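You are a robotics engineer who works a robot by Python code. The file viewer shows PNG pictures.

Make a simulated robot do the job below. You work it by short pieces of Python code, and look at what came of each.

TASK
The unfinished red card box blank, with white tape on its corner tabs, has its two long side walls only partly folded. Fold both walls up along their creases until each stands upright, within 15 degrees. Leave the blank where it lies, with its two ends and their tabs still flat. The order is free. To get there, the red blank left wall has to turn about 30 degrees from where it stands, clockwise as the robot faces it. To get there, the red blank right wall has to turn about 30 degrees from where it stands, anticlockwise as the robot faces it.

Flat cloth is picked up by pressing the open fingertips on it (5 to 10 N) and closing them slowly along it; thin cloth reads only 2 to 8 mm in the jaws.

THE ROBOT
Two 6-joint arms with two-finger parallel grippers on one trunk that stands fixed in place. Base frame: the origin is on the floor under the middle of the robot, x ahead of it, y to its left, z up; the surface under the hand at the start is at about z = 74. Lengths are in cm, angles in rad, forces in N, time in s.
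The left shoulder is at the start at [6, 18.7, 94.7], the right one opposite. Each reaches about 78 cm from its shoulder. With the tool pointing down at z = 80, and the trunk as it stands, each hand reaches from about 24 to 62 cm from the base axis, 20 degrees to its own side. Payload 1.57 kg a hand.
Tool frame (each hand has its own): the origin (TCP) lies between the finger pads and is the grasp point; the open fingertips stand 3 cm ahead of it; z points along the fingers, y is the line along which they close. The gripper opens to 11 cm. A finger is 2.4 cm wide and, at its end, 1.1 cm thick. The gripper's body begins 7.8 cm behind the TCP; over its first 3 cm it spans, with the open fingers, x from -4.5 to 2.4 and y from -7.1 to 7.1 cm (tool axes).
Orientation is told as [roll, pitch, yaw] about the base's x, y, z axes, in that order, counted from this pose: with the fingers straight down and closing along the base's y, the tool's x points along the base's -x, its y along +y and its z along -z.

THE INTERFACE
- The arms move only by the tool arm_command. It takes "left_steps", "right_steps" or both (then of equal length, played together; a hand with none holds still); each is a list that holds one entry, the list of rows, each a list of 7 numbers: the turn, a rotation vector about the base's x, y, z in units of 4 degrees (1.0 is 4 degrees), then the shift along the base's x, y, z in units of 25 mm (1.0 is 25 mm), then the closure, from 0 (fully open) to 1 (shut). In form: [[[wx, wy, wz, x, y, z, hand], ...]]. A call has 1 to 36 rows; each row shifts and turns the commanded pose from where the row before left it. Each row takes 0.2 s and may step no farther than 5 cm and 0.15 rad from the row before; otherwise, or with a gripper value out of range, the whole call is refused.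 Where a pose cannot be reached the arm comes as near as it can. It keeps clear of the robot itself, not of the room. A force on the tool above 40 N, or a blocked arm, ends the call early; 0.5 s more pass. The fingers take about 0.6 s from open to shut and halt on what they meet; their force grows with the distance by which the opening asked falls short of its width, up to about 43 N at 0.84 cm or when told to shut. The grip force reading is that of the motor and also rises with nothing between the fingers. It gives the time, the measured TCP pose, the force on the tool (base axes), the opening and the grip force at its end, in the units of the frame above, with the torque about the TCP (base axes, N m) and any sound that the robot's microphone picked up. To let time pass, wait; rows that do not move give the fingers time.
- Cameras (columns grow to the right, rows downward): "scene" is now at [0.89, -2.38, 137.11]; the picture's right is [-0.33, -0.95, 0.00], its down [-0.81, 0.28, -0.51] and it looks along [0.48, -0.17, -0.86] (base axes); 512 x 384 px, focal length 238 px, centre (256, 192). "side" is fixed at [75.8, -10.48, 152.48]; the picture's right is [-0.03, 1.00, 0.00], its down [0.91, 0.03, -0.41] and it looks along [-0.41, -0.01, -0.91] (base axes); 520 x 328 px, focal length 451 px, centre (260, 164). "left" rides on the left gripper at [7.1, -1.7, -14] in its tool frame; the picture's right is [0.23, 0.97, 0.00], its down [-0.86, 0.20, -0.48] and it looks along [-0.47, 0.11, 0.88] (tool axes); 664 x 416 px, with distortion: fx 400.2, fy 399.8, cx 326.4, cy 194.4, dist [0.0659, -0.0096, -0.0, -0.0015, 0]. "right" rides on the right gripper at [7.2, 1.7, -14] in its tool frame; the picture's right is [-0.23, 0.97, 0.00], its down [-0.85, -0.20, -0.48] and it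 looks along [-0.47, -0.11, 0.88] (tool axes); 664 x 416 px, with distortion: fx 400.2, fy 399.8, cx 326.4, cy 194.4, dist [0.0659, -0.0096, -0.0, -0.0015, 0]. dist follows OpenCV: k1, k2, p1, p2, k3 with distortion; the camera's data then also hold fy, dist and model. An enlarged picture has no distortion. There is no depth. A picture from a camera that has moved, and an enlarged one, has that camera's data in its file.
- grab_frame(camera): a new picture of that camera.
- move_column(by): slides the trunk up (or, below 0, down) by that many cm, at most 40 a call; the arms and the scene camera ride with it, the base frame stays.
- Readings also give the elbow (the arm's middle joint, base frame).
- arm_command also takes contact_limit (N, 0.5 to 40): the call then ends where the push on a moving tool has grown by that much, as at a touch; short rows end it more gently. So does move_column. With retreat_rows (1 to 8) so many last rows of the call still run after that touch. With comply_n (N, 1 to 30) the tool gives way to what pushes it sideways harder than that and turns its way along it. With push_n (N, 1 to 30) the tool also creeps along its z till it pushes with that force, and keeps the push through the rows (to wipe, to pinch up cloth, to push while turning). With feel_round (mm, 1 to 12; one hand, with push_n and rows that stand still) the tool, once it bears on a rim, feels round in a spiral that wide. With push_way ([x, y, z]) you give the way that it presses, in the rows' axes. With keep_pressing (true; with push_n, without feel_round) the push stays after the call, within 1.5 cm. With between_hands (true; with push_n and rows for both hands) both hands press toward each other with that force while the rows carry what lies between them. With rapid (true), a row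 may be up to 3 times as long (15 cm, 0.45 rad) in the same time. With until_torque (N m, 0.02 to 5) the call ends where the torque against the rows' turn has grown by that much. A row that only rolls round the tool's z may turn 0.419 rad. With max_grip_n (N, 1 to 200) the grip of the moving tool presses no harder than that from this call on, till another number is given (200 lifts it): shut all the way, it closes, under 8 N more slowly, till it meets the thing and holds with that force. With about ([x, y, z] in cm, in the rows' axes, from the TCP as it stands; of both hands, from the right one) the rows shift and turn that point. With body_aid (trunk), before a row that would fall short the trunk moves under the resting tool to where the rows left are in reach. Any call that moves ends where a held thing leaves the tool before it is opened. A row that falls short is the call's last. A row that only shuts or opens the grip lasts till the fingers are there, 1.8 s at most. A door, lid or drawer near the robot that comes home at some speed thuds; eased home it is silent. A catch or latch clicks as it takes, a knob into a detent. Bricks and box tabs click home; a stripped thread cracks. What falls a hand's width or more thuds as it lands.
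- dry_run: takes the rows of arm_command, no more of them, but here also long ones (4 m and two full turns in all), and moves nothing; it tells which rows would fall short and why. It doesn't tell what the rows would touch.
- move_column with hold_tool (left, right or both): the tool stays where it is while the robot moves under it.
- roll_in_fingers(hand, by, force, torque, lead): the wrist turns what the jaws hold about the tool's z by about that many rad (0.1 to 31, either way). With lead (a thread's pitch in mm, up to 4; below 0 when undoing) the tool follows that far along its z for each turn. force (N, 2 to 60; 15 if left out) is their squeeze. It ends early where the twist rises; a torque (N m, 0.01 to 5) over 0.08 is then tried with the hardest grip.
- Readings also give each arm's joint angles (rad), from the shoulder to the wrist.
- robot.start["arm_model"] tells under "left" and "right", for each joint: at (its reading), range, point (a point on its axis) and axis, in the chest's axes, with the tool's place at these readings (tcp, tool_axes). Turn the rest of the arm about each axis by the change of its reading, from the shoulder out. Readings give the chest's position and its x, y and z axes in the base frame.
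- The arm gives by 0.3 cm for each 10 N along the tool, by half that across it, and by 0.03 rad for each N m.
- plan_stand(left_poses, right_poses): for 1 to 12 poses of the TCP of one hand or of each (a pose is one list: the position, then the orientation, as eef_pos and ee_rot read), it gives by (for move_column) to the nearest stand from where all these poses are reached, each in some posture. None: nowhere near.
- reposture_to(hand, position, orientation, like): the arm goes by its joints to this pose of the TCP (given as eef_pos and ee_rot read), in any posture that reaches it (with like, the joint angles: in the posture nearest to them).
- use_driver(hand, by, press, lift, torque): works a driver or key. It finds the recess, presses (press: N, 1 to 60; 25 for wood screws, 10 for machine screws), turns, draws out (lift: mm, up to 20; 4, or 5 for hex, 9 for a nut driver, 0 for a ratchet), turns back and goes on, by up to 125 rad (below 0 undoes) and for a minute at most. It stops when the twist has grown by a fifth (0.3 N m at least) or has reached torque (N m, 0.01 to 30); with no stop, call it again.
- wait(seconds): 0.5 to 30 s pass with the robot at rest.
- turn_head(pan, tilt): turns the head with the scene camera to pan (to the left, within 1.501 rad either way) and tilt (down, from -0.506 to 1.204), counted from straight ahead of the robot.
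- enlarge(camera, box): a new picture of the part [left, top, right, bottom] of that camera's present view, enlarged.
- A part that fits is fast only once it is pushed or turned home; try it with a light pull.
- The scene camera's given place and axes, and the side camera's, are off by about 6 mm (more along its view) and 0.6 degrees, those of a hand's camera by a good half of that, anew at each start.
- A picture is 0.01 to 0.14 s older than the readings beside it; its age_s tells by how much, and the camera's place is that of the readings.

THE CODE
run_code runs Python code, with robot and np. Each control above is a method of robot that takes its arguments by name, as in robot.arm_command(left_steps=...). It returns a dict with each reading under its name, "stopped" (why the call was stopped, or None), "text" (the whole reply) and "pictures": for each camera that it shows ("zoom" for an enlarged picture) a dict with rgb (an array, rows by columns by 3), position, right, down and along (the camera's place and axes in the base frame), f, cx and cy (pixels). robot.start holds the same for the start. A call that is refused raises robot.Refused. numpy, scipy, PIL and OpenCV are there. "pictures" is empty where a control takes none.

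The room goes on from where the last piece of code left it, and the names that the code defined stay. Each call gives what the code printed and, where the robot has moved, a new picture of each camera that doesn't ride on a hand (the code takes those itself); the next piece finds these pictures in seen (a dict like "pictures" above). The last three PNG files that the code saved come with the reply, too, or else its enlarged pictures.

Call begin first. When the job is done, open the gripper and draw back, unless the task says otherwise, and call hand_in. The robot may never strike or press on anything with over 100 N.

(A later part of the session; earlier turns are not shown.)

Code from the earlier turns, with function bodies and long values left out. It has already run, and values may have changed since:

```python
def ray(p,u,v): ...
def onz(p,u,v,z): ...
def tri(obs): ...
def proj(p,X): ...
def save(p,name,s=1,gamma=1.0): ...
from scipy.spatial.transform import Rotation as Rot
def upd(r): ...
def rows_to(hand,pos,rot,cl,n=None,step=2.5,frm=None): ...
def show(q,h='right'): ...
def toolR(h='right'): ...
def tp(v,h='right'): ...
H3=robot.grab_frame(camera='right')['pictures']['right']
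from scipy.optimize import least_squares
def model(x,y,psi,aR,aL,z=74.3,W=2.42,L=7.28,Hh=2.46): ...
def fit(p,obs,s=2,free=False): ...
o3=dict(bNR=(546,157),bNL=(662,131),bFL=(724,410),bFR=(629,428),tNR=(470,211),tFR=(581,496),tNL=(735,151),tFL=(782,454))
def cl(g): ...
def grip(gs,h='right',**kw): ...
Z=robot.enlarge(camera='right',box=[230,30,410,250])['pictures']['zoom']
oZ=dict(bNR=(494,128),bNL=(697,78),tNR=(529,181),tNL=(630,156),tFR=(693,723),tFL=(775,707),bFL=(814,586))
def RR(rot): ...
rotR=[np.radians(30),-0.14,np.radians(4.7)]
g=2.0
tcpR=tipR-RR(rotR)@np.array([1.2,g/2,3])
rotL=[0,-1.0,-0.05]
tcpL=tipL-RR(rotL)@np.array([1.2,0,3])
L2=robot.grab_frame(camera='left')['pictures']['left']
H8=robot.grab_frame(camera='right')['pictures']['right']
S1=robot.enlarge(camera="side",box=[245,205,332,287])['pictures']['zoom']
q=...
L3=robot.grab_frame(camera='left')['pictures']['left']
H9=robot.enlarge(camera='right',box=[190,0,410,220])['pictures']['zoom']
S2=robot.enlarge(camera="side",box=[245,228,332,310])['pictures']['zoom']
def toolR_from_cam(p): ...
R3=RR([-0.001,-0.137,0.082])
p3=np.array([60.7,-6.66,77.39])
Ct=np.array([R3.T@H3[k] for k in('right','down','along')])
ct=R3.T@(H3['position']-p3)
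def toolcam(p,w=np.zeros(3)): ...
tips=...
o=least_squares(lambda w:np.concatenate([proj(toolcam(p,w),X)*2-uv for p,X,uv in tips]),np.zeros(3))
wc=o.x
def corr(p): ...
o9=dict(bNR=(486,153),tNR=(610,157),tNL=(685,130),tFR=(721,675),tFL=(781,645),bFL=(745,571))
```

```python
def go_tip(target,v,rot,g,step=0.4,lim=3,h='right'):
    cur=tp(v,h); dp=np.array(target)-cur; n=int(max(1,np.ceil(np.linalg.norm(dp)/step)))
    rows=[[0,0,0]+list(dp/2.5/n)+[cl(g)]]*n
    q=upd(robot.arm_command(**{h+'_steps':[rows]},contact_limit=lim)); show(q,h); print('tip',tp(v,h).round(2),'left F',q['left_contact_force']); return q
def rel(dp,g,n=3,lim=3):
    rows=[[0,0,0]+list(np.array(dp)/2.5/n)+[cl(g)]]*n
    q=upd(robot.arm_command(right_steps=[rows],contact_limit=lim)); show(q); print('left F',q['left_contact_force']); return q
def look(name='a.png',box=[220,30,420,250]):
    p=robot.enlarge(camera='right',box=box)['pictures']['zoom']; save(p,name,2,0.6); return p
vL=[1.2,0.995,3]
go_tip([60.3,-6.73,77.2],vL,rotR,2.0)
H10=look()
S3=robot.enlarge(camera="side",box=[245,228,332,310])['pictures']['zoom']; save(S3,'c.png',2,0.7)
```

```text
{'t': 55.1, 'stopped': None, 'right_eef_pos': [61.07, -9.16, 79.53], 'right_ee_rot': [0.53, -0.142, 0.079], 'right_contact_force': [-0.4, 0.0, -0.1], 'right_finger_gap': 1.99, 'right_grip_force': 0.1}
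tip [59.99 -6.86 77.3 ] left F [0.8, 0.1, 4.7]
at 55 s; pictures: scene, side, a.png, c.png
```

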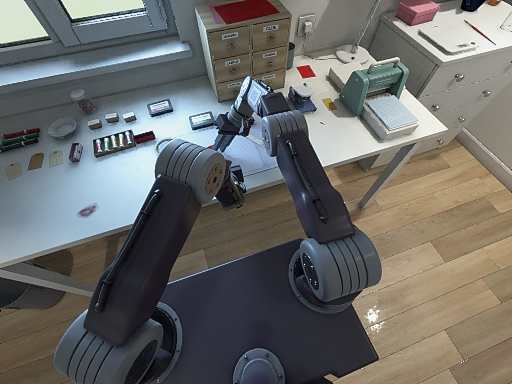

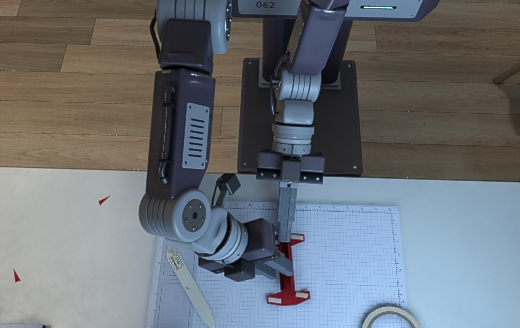

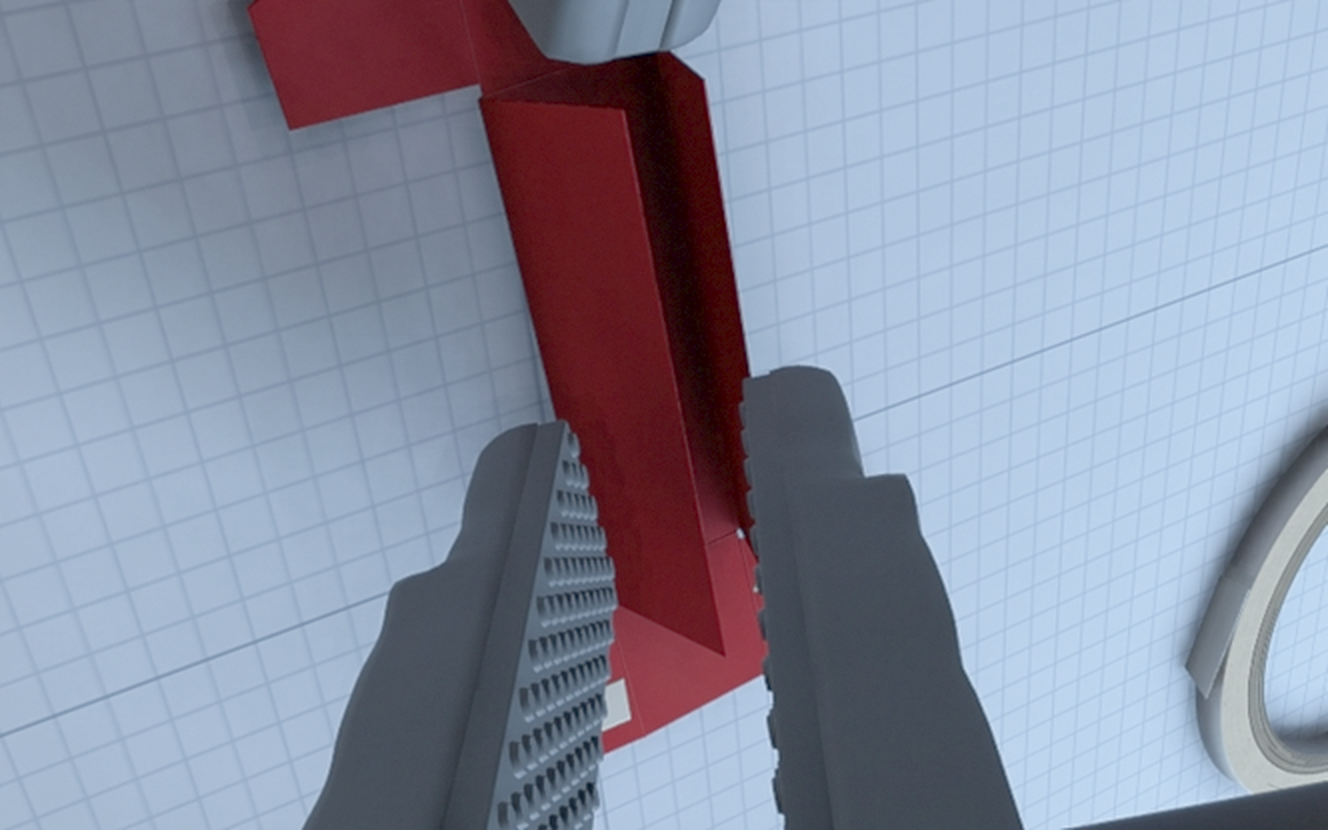

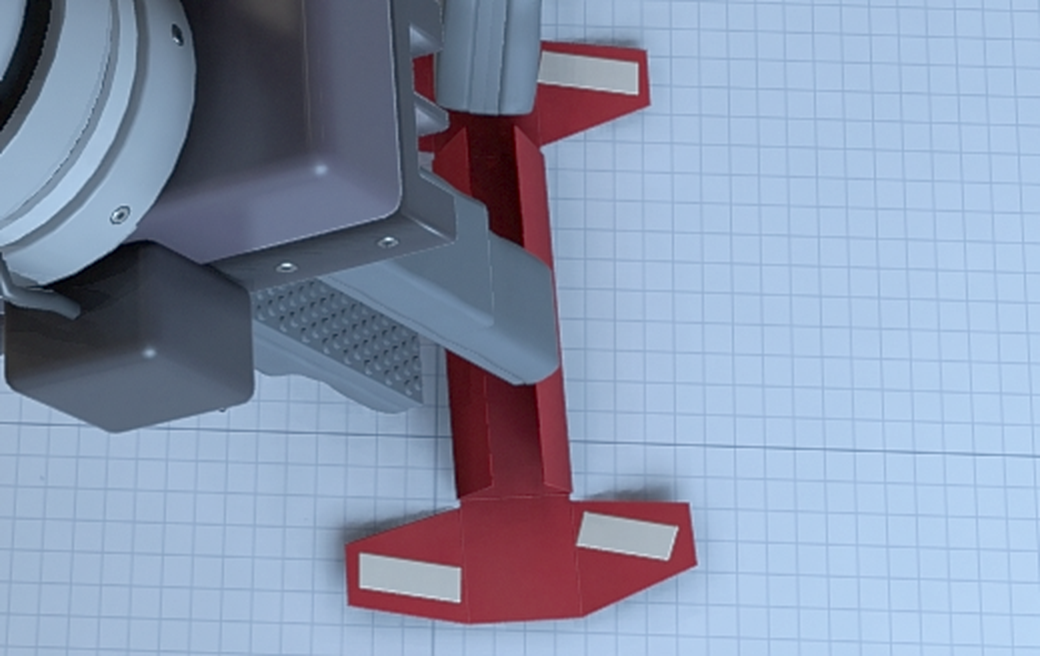

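```python
S4=robot.enlarge(camera="side",box=[266,250,310,296])['pictures']['zoom']; save(S4,'c.png',2,0.7)
o10=dict(bNR=(480,98),tNR=(625,110),tNL=(704,79),tFR=(724,657),bFL=(741,535))
v=fit(corr(H10),o10)
M=model(*v)
for k in('tNR','tNL','tFR','tFL'): print(k,M[k].round(2),(proj(S4,M[k])*2).round())
for vv in ([-1.2,0.995,3],[-1.2,2.095,3],[1.2,2.095,3],[-1.2,-0.995,3],[1.2,-0.995,3]): print(vv,tp(vv).round(2),(proj(S4,tp(vv))*2).round())
```

```text
centre [60.75 -6.52] yaw 5.1 wallR 104.1 wallL 107.9 [] rms 4.11
tNR [57.17 -7.45 76.69] [419. -70.]
tNL [57.08 -6.39 76.64] [508. -74.]
tFR [64.43 -6.81 76.69] [469. 554.]
tFL [64.33 -5.75 76.64] [561. 549.]
[-1.2, 0.995, 3] [62.36 -6.68 77.64] [486. 358.]
[-1.2, 2.095, 3] [62.21 -5.74 78.19] [571. 338.]
[1.2, 2.095, 3] [59.84 -5.92 77.85] [553. 136.]
[-1.2, -0.995, 3] [62.64 -8.38 76.64] [335. 393.]
[1.2, -0.995, 3] [60.27 -8.56 76.3 ] [321. 194.]
at 55 s; pictures: c.png
```

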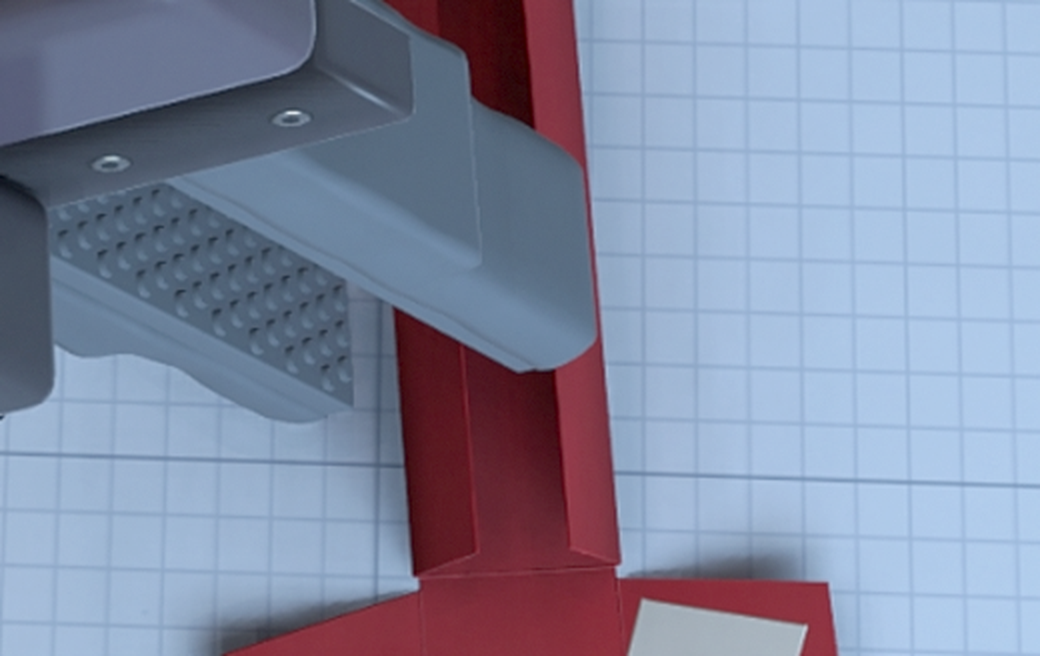

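```python
rel([0,-0.14,-0.55],2.0,n=4,lim=2); print(tp(vL).round(2))
H11=look('a.png')
S5=robot.enlarge(camera="side",box=[266,250,310,296])['pictures']['zoom']; save(S5,'c.png',2,0.7)
```

```text
{'t': 56.5, 'stopped': None, 'right_eef_pos': [61.3, -9.34, 78.95], 'right_ee_rot': [0.53, -0.14, 0.079], 'right_contact_force': [0.8, 0.4, -0.8], 'right_finger_gap': 1.99, 'right_grip_force': 0.0}
left F [-0.3, -0.5, 4.4]
[60.22 -7.04 76.72]
at 56 s; pictures: scene, side, a.png, c.png
```

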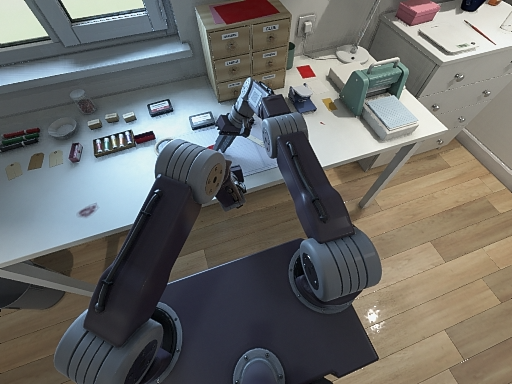

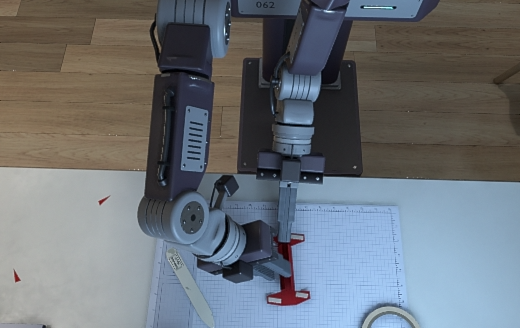

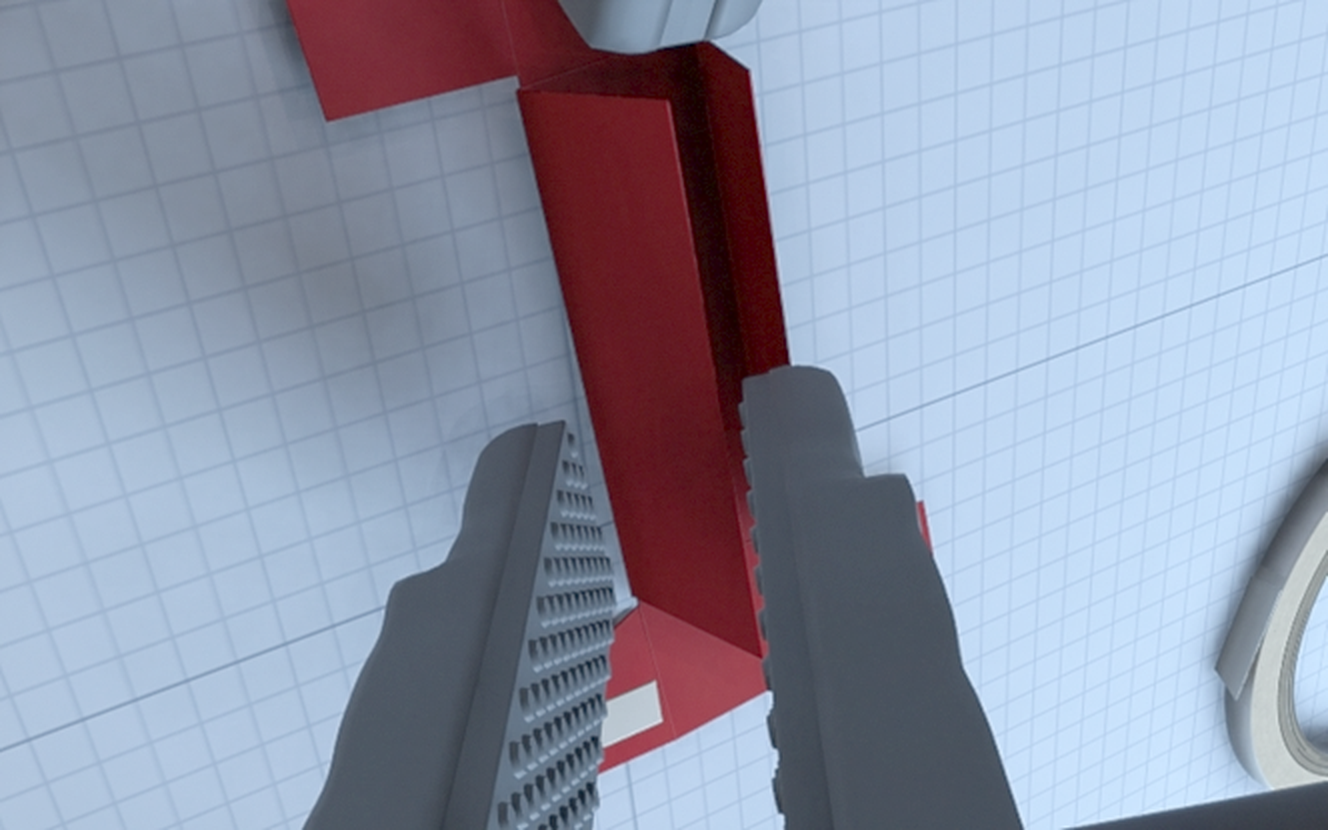

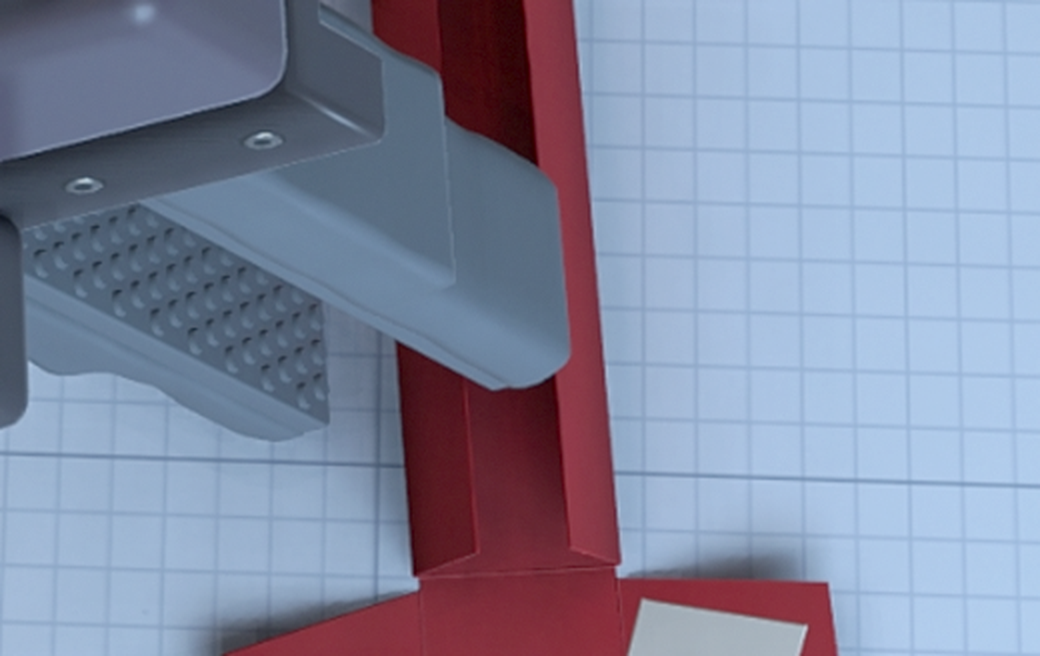

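```python
rel([0,0.12,-0.4],2.0,n=5,lim=2); print(tp(vL).round(2))
H12=look('a.png')
S6=robot.enlarge(camera="side",box=[266,250,310,296])['pictures']['zoom']; save(S6,'c.png',2,0.7)
```

```text
{'t': 58.0, 'stopped': None, 'right_eef_pos': [61.31, -9.13, 78.57], 'right_ee_rot': [0.53, -0.14, 0.079], 'right_contact_force': [0.0, 0.5, 1.0], 'right_finger_gap': 1.99, 'right_grip_force': 0.0}
left F [1.0, -1.1, 3.9]
[60.23 -6.83 76.34]
at 58 s; pictures: scene, side, a.png, c.png
```

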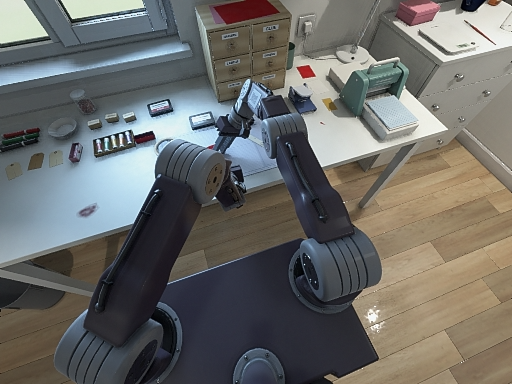

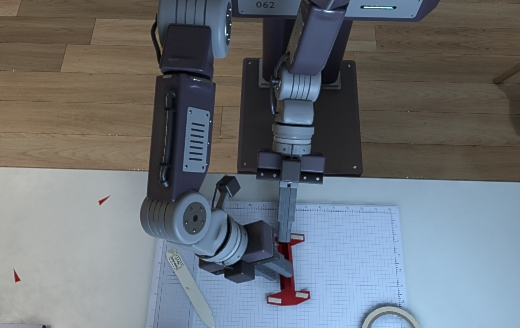

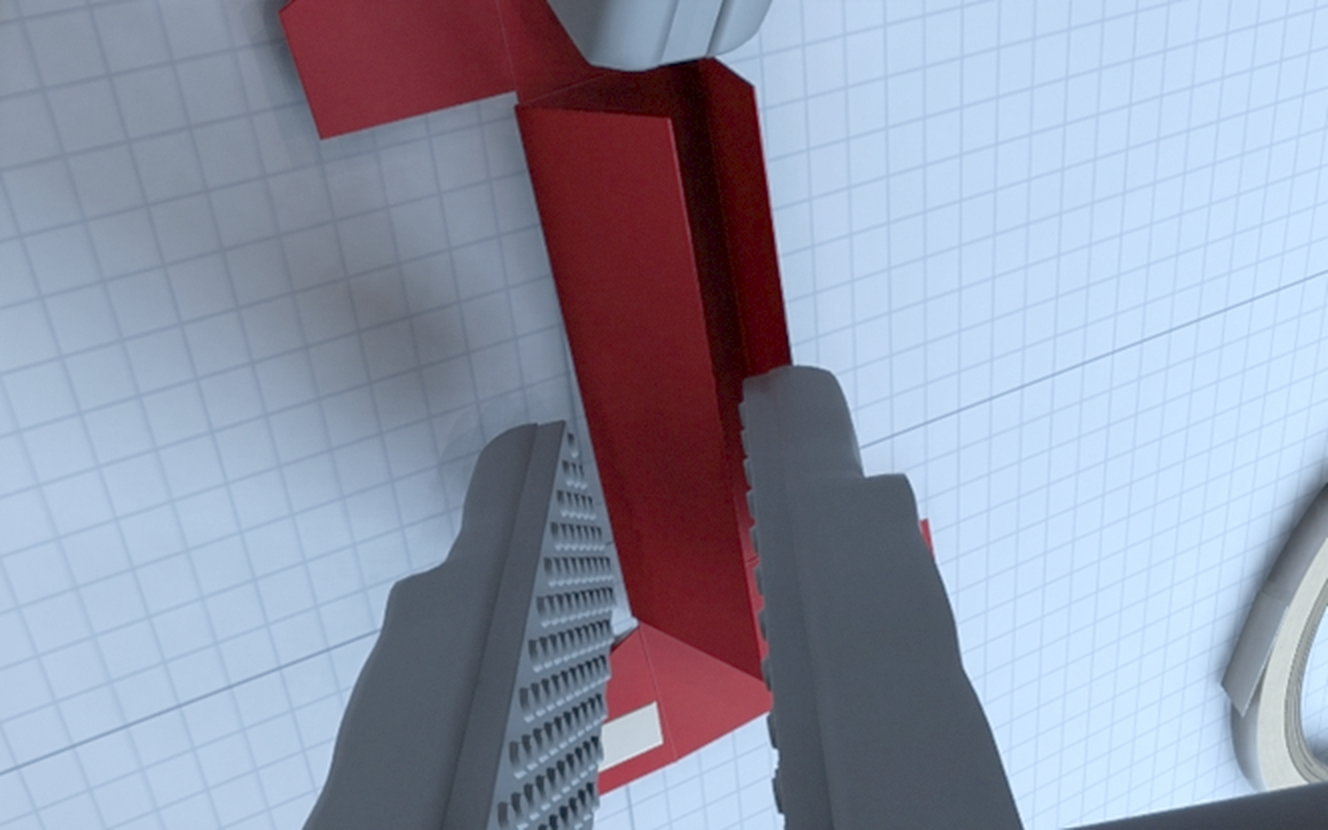

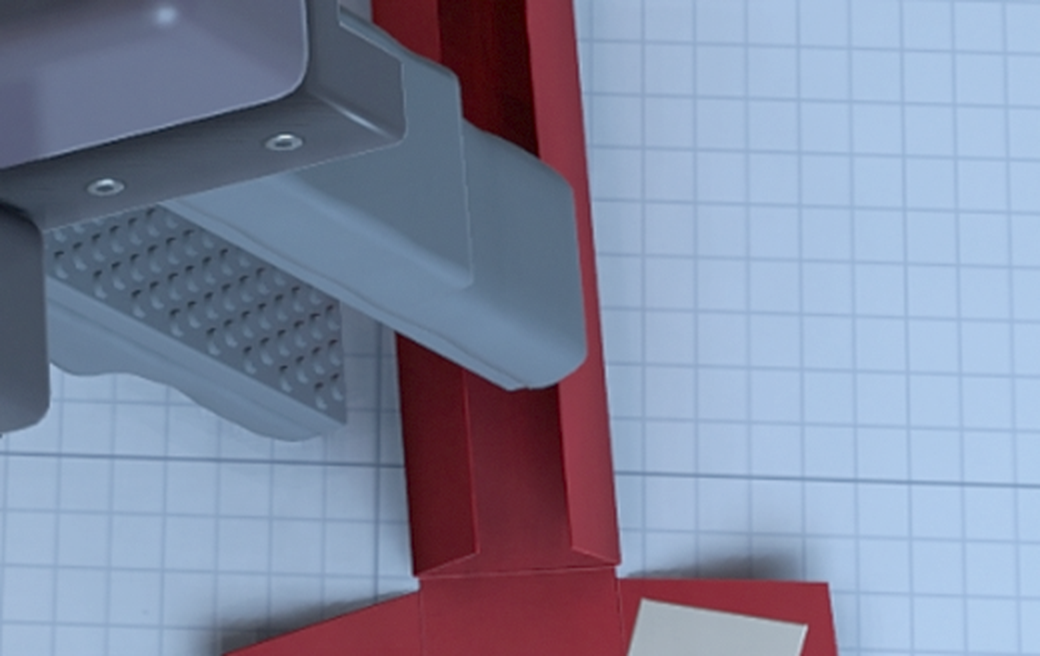

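```python
rel([0.02,-0.25,-0.08],2.0,n=3,lim=3)
rel([0.02,-0.25,0.04],2.0,n=3,lim=3); print(tp(vL).round(2))
H13=look('a.png')
S7=robot.enlarge(camera="side",box=[266,250,310,296])['pictures']['zoom']; save(S7,'c.png',2,0.7)
```

```text
{'t': 58.7, 'stopped': None, 'right_eef_pos': [61.42, -9.28, 78.53], 'right_ee_rot': [0.53, -0.142, 0.079], 'right_contact_force': [-0.5, 0.1, 0.1], 'right_finger_gap': 1.99, 'right_grip_force': 0.0}
left F [0.1, 0.1, 4.4]
{'t': 60.0, 'stopped': None, 'right_eef_pos': [61.44, -9.77, 78.55], 'right_ee_rot': [0.53, -0.14, 0.079], 'right_contact_force': [0.9, 0.4, 0.2], 'right_finger_gap': 1.99, 'right_grip_force': 0.0}
left F [0.9, -0.4, 4.8]
[60.36 -7.47 76.32]
at 60 s; pictures: scene, side, a.png, c.png
```

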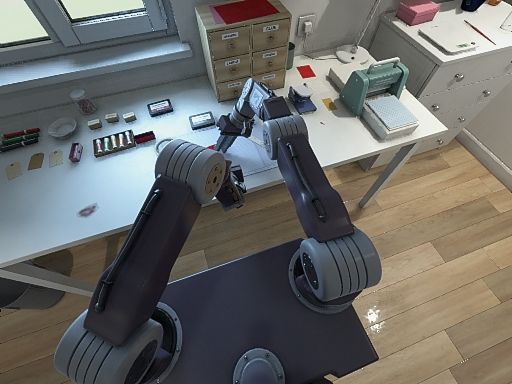

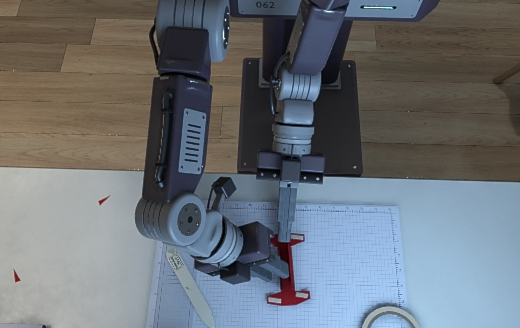

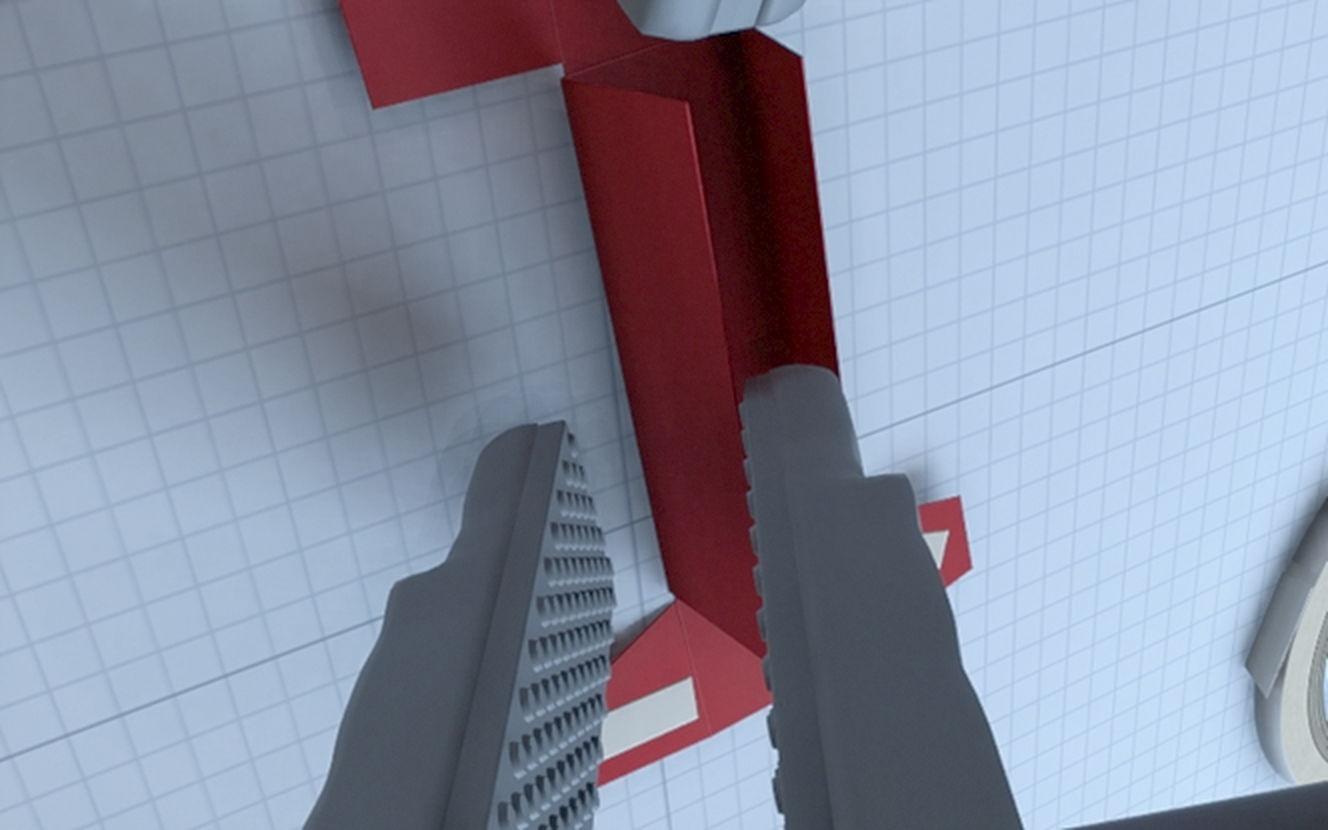

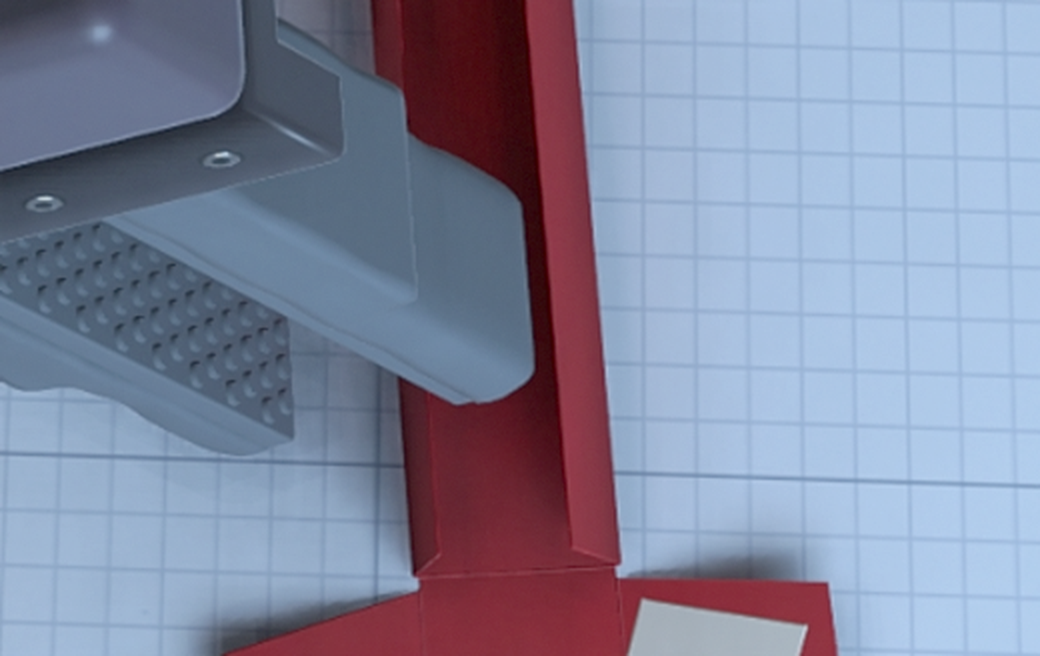

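```python
rel([0.01,-0.16,0.0],2.0,n=2,lim=3); print(tp(vL).round(2))
rel([0.0,0.2,0.1],2.0,n=2,lim=3)
rel([0.0,0.1,3.2],2.0,n=6,lim=3); print(tp(vL).round(2))
S8=robot.enlarge(camera="side",box=[266,250,310,296])['pictures']['zoom']; save(S8,'c.png',2,0.7)
rotV=[0,-0.14,np.radians(5.0)]; g2=3.5; vR=[1.2,-g2/2,3]
tcpV=np.array([60.2,-6.45,79.2])-RR(rotV)@np.array(vR)
a=rows_to('right',tcpV,rotV,cl(g2),n=10); b=rows_to('right',tcpV+[0,1,-3.6],rotV,cl(g2),frm=(tcpV,rotV))
print(tcpV,robot.dry_run(right_steps=[a+b])['text'])
```

```text
{'t': 61.4, 'stopped': None, 'right_eef_pos': [61.43, -9.79, 78.61], 'right_ee_rot': [0.53, -0.14, 0.079], 'right_contact_force': [1.0, 0.5, 1.5], 'right_finger_gap': 1.99, 'right_grip_force': 0.1}
left F [0.5, 0.9, 4.7]
[60.35 -7.49 76.38]
{'t': 61.9, 'stopped': None, 'right_eef_pos': [61.48, -9.71, 78.81], 'right_ee_rot': [0.528, -0.142, 0.079], 'right_contact_force': [-0.2, 0.2, -0.2], 'right_finger_gap': 1.99, 'right_grip_force': 0.0}
left F [0.5, 0.4, 4.7]
{'t': 63.7, 'stopped': None, 'right_eef_pos': [61.31, -9.39, 81.8], 'right_ee_rot': [0.528, -0.142, 0.079], 'right_contact_force': [0.2, 0.4, 0.5], 'right_finger_gap': 1.99, 'right_grip_force': 0.1}
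left F [-0.2, 0.3, 4.6]
[60.23 -7.1  79.56]
[60.81417863 -4.63958162 82.33809973] right hand would fall short: row 12 (row 12: the arm would meet the other arm; short by 0.9 cm and 0.0 rad; the last pose is in reach with the trunk moved by -5.0 cm; with body_aid the robot looks for a place from which the rows are in reach)
at 64 s; pictures: scene, side, c.png
```

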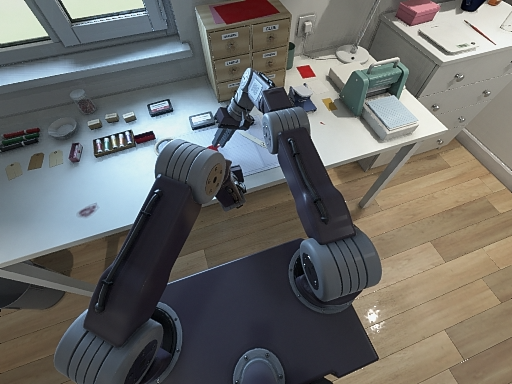

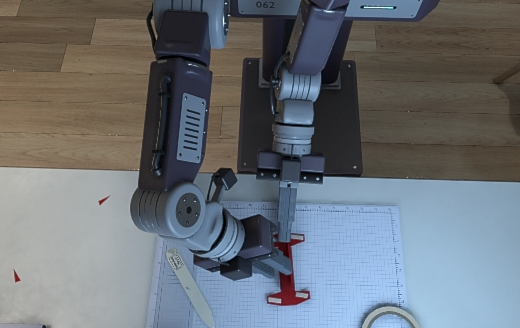

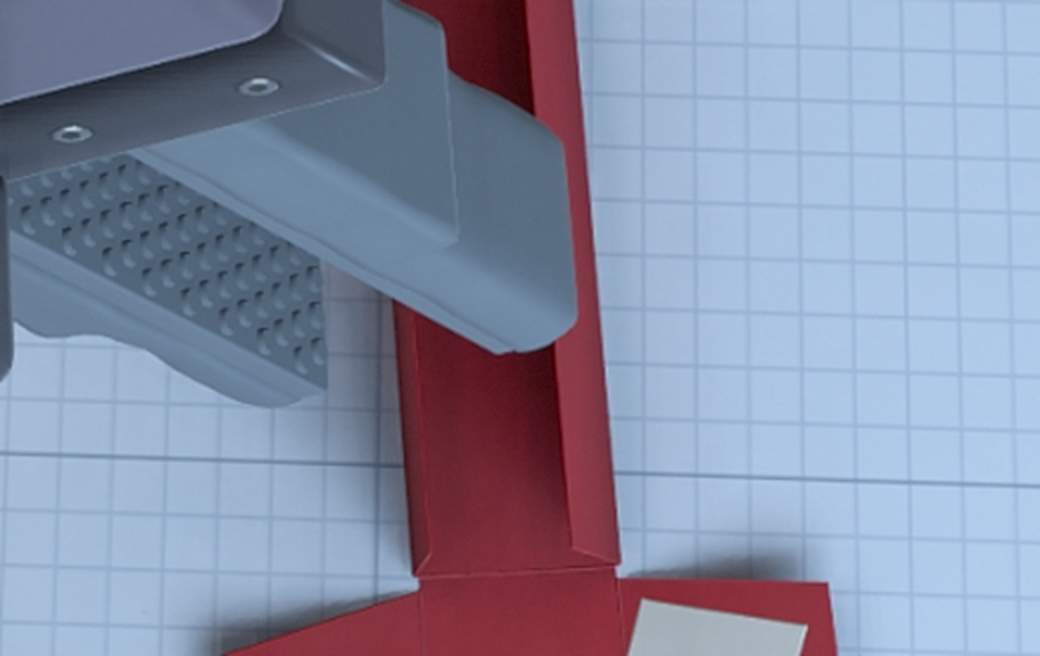

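```python
g2=2.5; vR=[1.2,-g2/2,3]
for ro in (8,12,16,20):
    rotV=[np.radians(ro),-0.14,np.radians(5.0)]
    tcpV=np.array([60.4,-6.4,79.2])-RR(rotV)@np.array(vR)
    a=rows_to('right',tcpV,rotV,cl(g2),n=8); b=rows_to('right',tcpV+[0,1.2,-3.6],rotV,cl(g2),frm=(tcpV,rotV))
    print(ro,tcpV.round(2),robot.dry_run(right_steps=[a+b])['text'])
```

```text
8 [61.08 -5.52 82.48] every row is in reach
12 [61.09 -5.74 82.53] every row is in reach
16 [61.1  -5.96 82.56] every row is in reach
20 [61.12 -6.19 82.58] every row is in reach
at 64 s; pictures: scene, side
```

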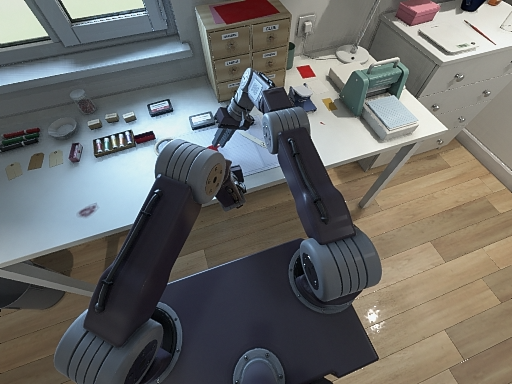

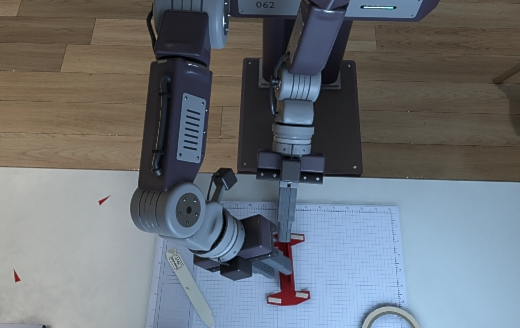

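```python
rotV=[np.radians(13),-0.14,np.radians(5.0)]
tcpV=np.array([60.4,-6.35,79.2])-RR(rotV)@np.array(vR)
q=upd(robot.arm_command(right_steps=[rows_to('right',tcpV,rotV,cl(g2),n=8)],contact_limit=4)); show(q); print(tp(vR).round(2))
go_tip([60.4,-6.35,77.4],vR,rotV,g2)
H14=look('a.png')
S9=robot.enlarge(camera="side",box=[266,250,310,296])['pictures']['zoom']; save(S9,'c.png',2,0.7)
```

```text
{'t': 65.8, 'stopped': None, 'right_eef_pos': [61.26, -5.77, 82.74], 'right_ee_rot': [0.225, -0.139, 0.09], 'right_contact_force': [-0.1, 0.1, -0.9], 'right_finger_gap': 2.49, 'right_grip_force': 0.1}
[60.57 -6.38 79.4 ]
{'t': 67.3, 'stopped': None, 'right_eef_pos': [61.12, -5.6, 80.53], 'right_ee_rot': [0.227, -0.139, 0.09], 'right_contact_force': [0.0, -0.1, -0.1], 'right_finger_gap': 2.49, 'right_grip_force': 0.1}
tip [60.43 -6.21 77.19] left F [0.3, -0.9, 4.3]
at 67 s; pictures: scene, side, a.png, c.png
```

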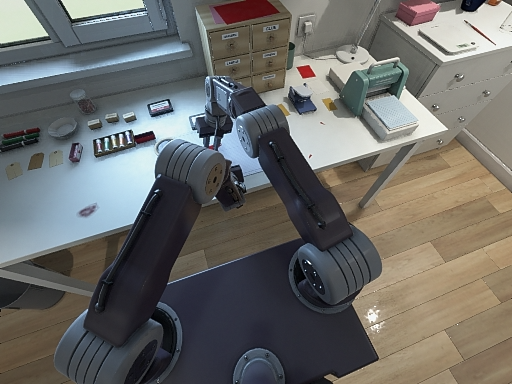

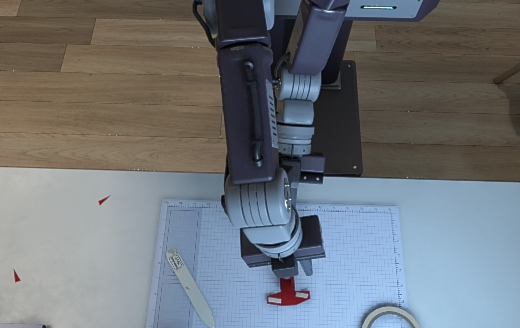

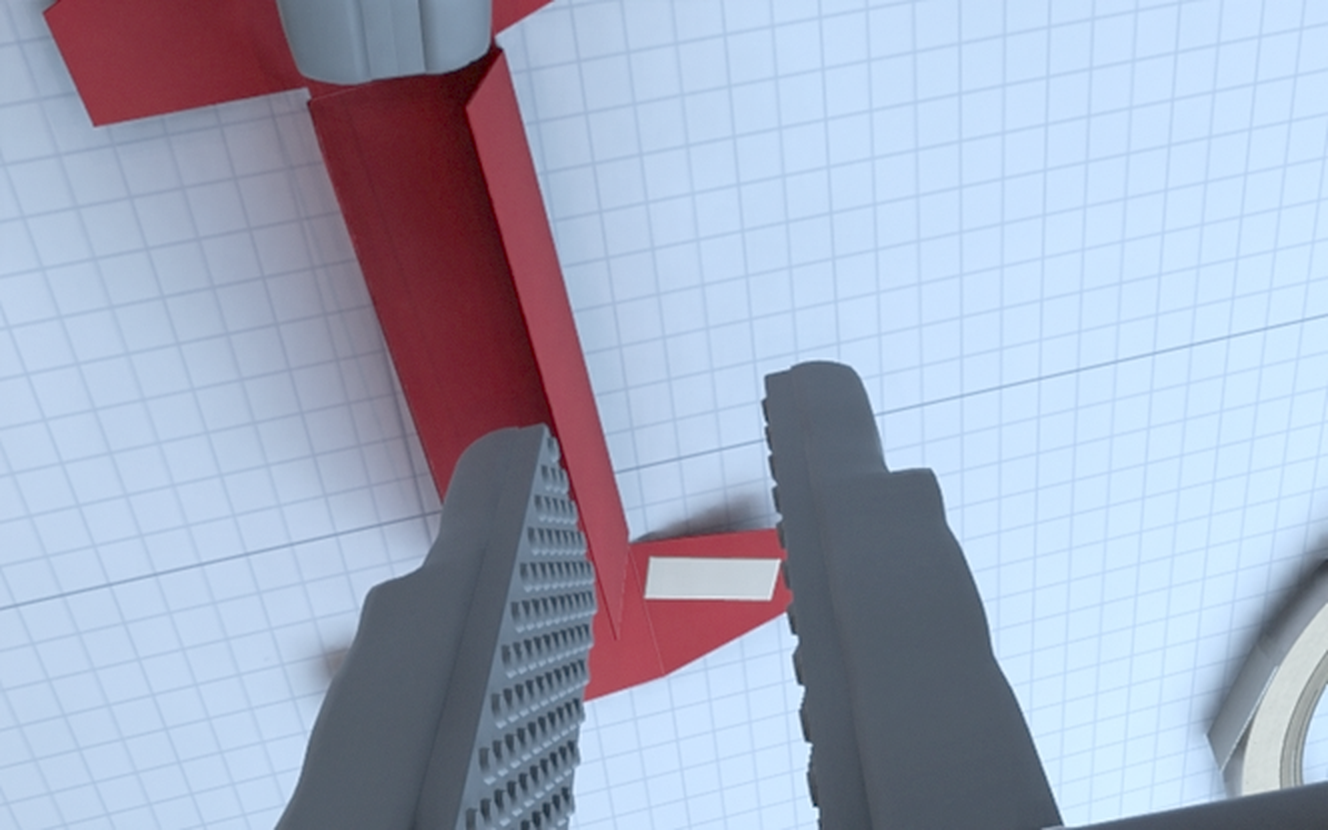

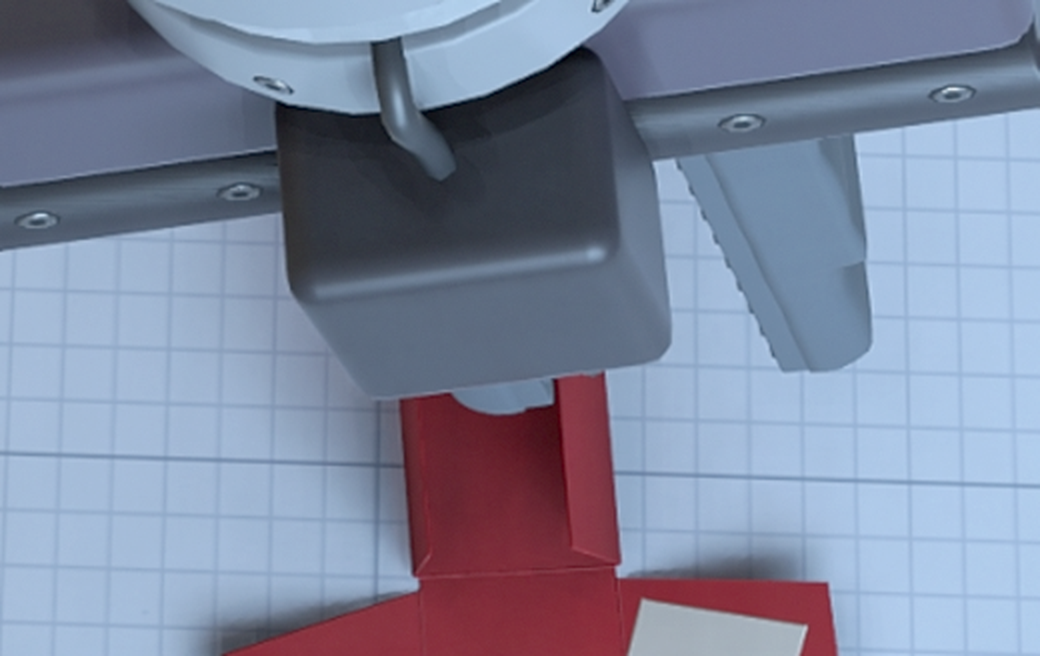

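```python
rel([0.0,-0.17,0.0],g2,n=2,lim=3); print(tp(vR).round(2))
rel([0.0,0.0,-0.5],g2,n=4,lim=2); print(tp(vR).round(2))
H15=look('a.png')
S10=robot.enlarge(camera="side",box=[266,250,310,296])['pictures']['zoom']; save(S10,'c.png',2,0.7)
```

```text
{'t': 68.0, 'stopped': None, 'right_eef_pos': [61.15, -5.66, 80.66], 'right_ee_rot': [0.227, -0.139, 0.09], 'right_contact_force': [-0.7, -1.5, 0.0], 'right_finger_gap': 2.49, 'right_grip_force': 0.0}
left F [1.1, -1.5, 4.6]
[60.46 -6.27 77.32]
{'t': 69.1, 'stopped': None, 'right_eef_pos': [60.94, -5.85, 80.03], 'right_ee_rot': [0.227, -0.139, 0.09], 'right_contact_force': [-0.5, 1.0, -0.3], 'right_finger_gap': 2.49, 'right_grip_force': 0.1}
left F [-1.0, 0.3, 5.2]
[60.25 -6.46 76.69]
at 69 s; pictures: scene, side, a.png, c.png
```

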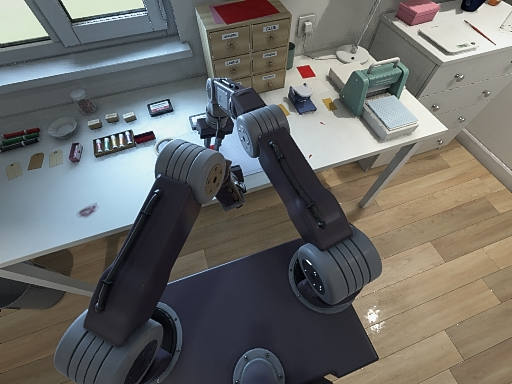

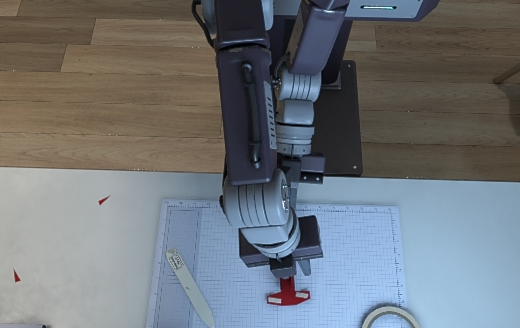

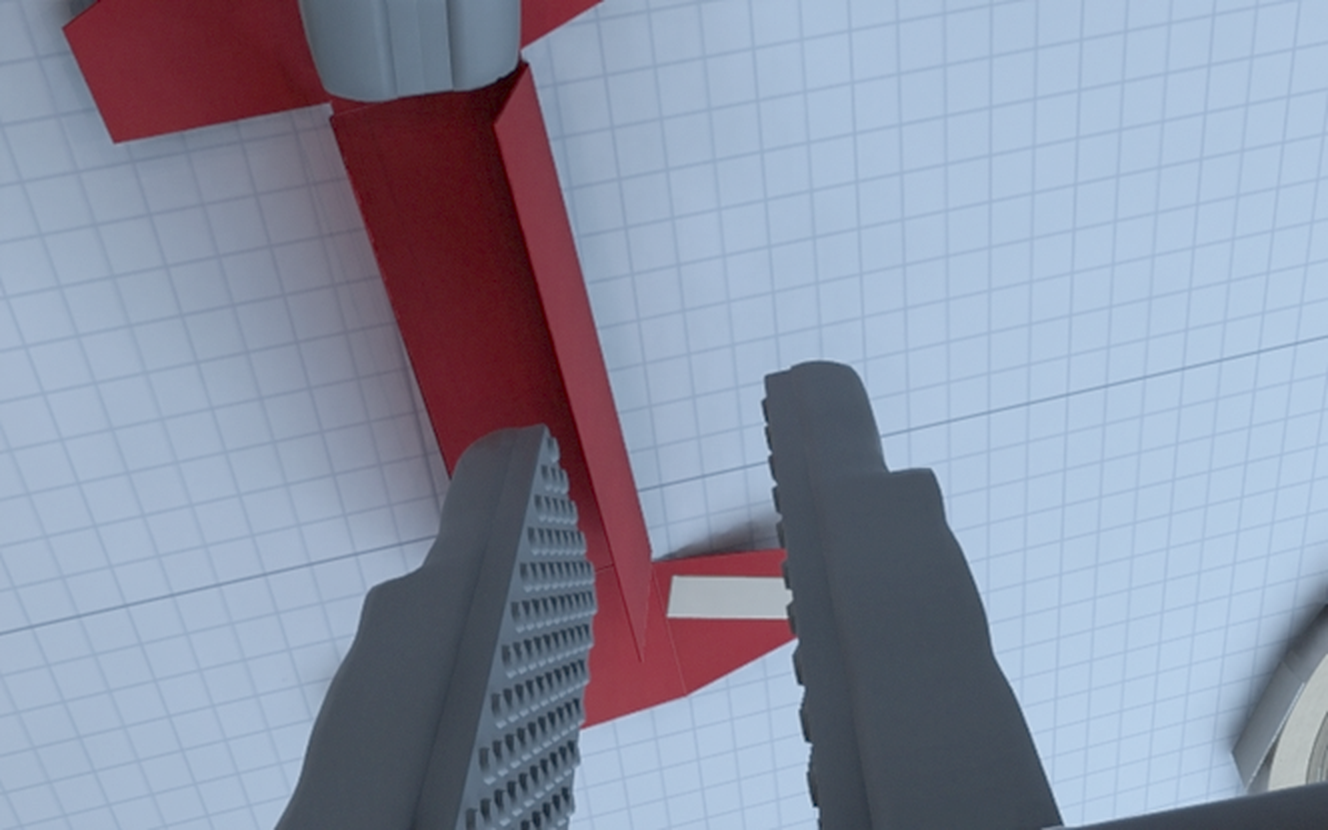

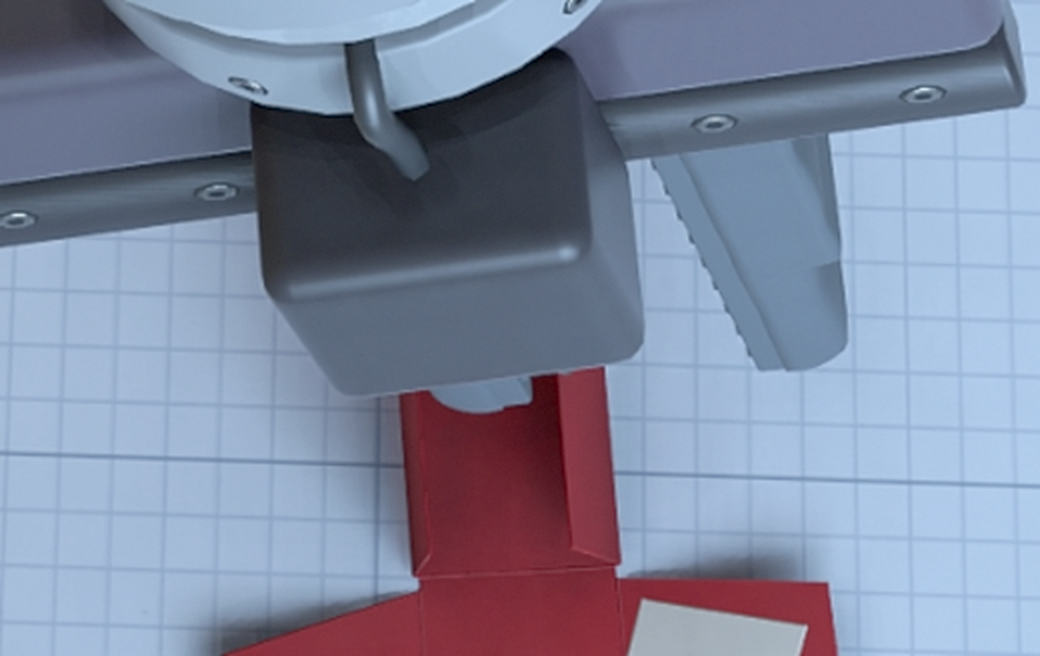

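```python
rel([0.0,0.15,-0.5],g2,n=4,lim=2); print(tp(vR).round(2))
rel([-0.05,0.6,0.05],g2,n=6,lim=3); print(tp(vR).round(2))
H16=look('a.png')
S11=robot.enlarge(camera="side",box=[266,250,310,296])['pictures']['zoom']; save(S11,'c.png',2,0.7)
```

```text
{'t': 70.1, 'stopped': None, 'right_eef_pos': [61.02, -5.67, 79.81], 'right_ee_rot': [0.227, -0.139, 0.09], 'right_contact_force': [0.8, -0.2, -0.5], 'right_finger_gap': 2.49, 'right_grip_force': 0.0}
left F [-0.1, 0.0, 4.2]
[60.33 -6.28 76.47]
{'t': 71.6, 'stopped': None, 'right_eef_pos': [60.97, -5.14, 79.71], 'right_ee_rot': [0.225, -0.139, 0.09], 'right_contact_force': [0.9, -0.3, 0.9], 'right_finger_gap': 2.49, 'right_grip_force': 0.0}
left F [-1.0, -0.4, 3.8]
[60.28 -5.75 76.37]
at 72 s; pictures: scene, side, a.png, c.png
```

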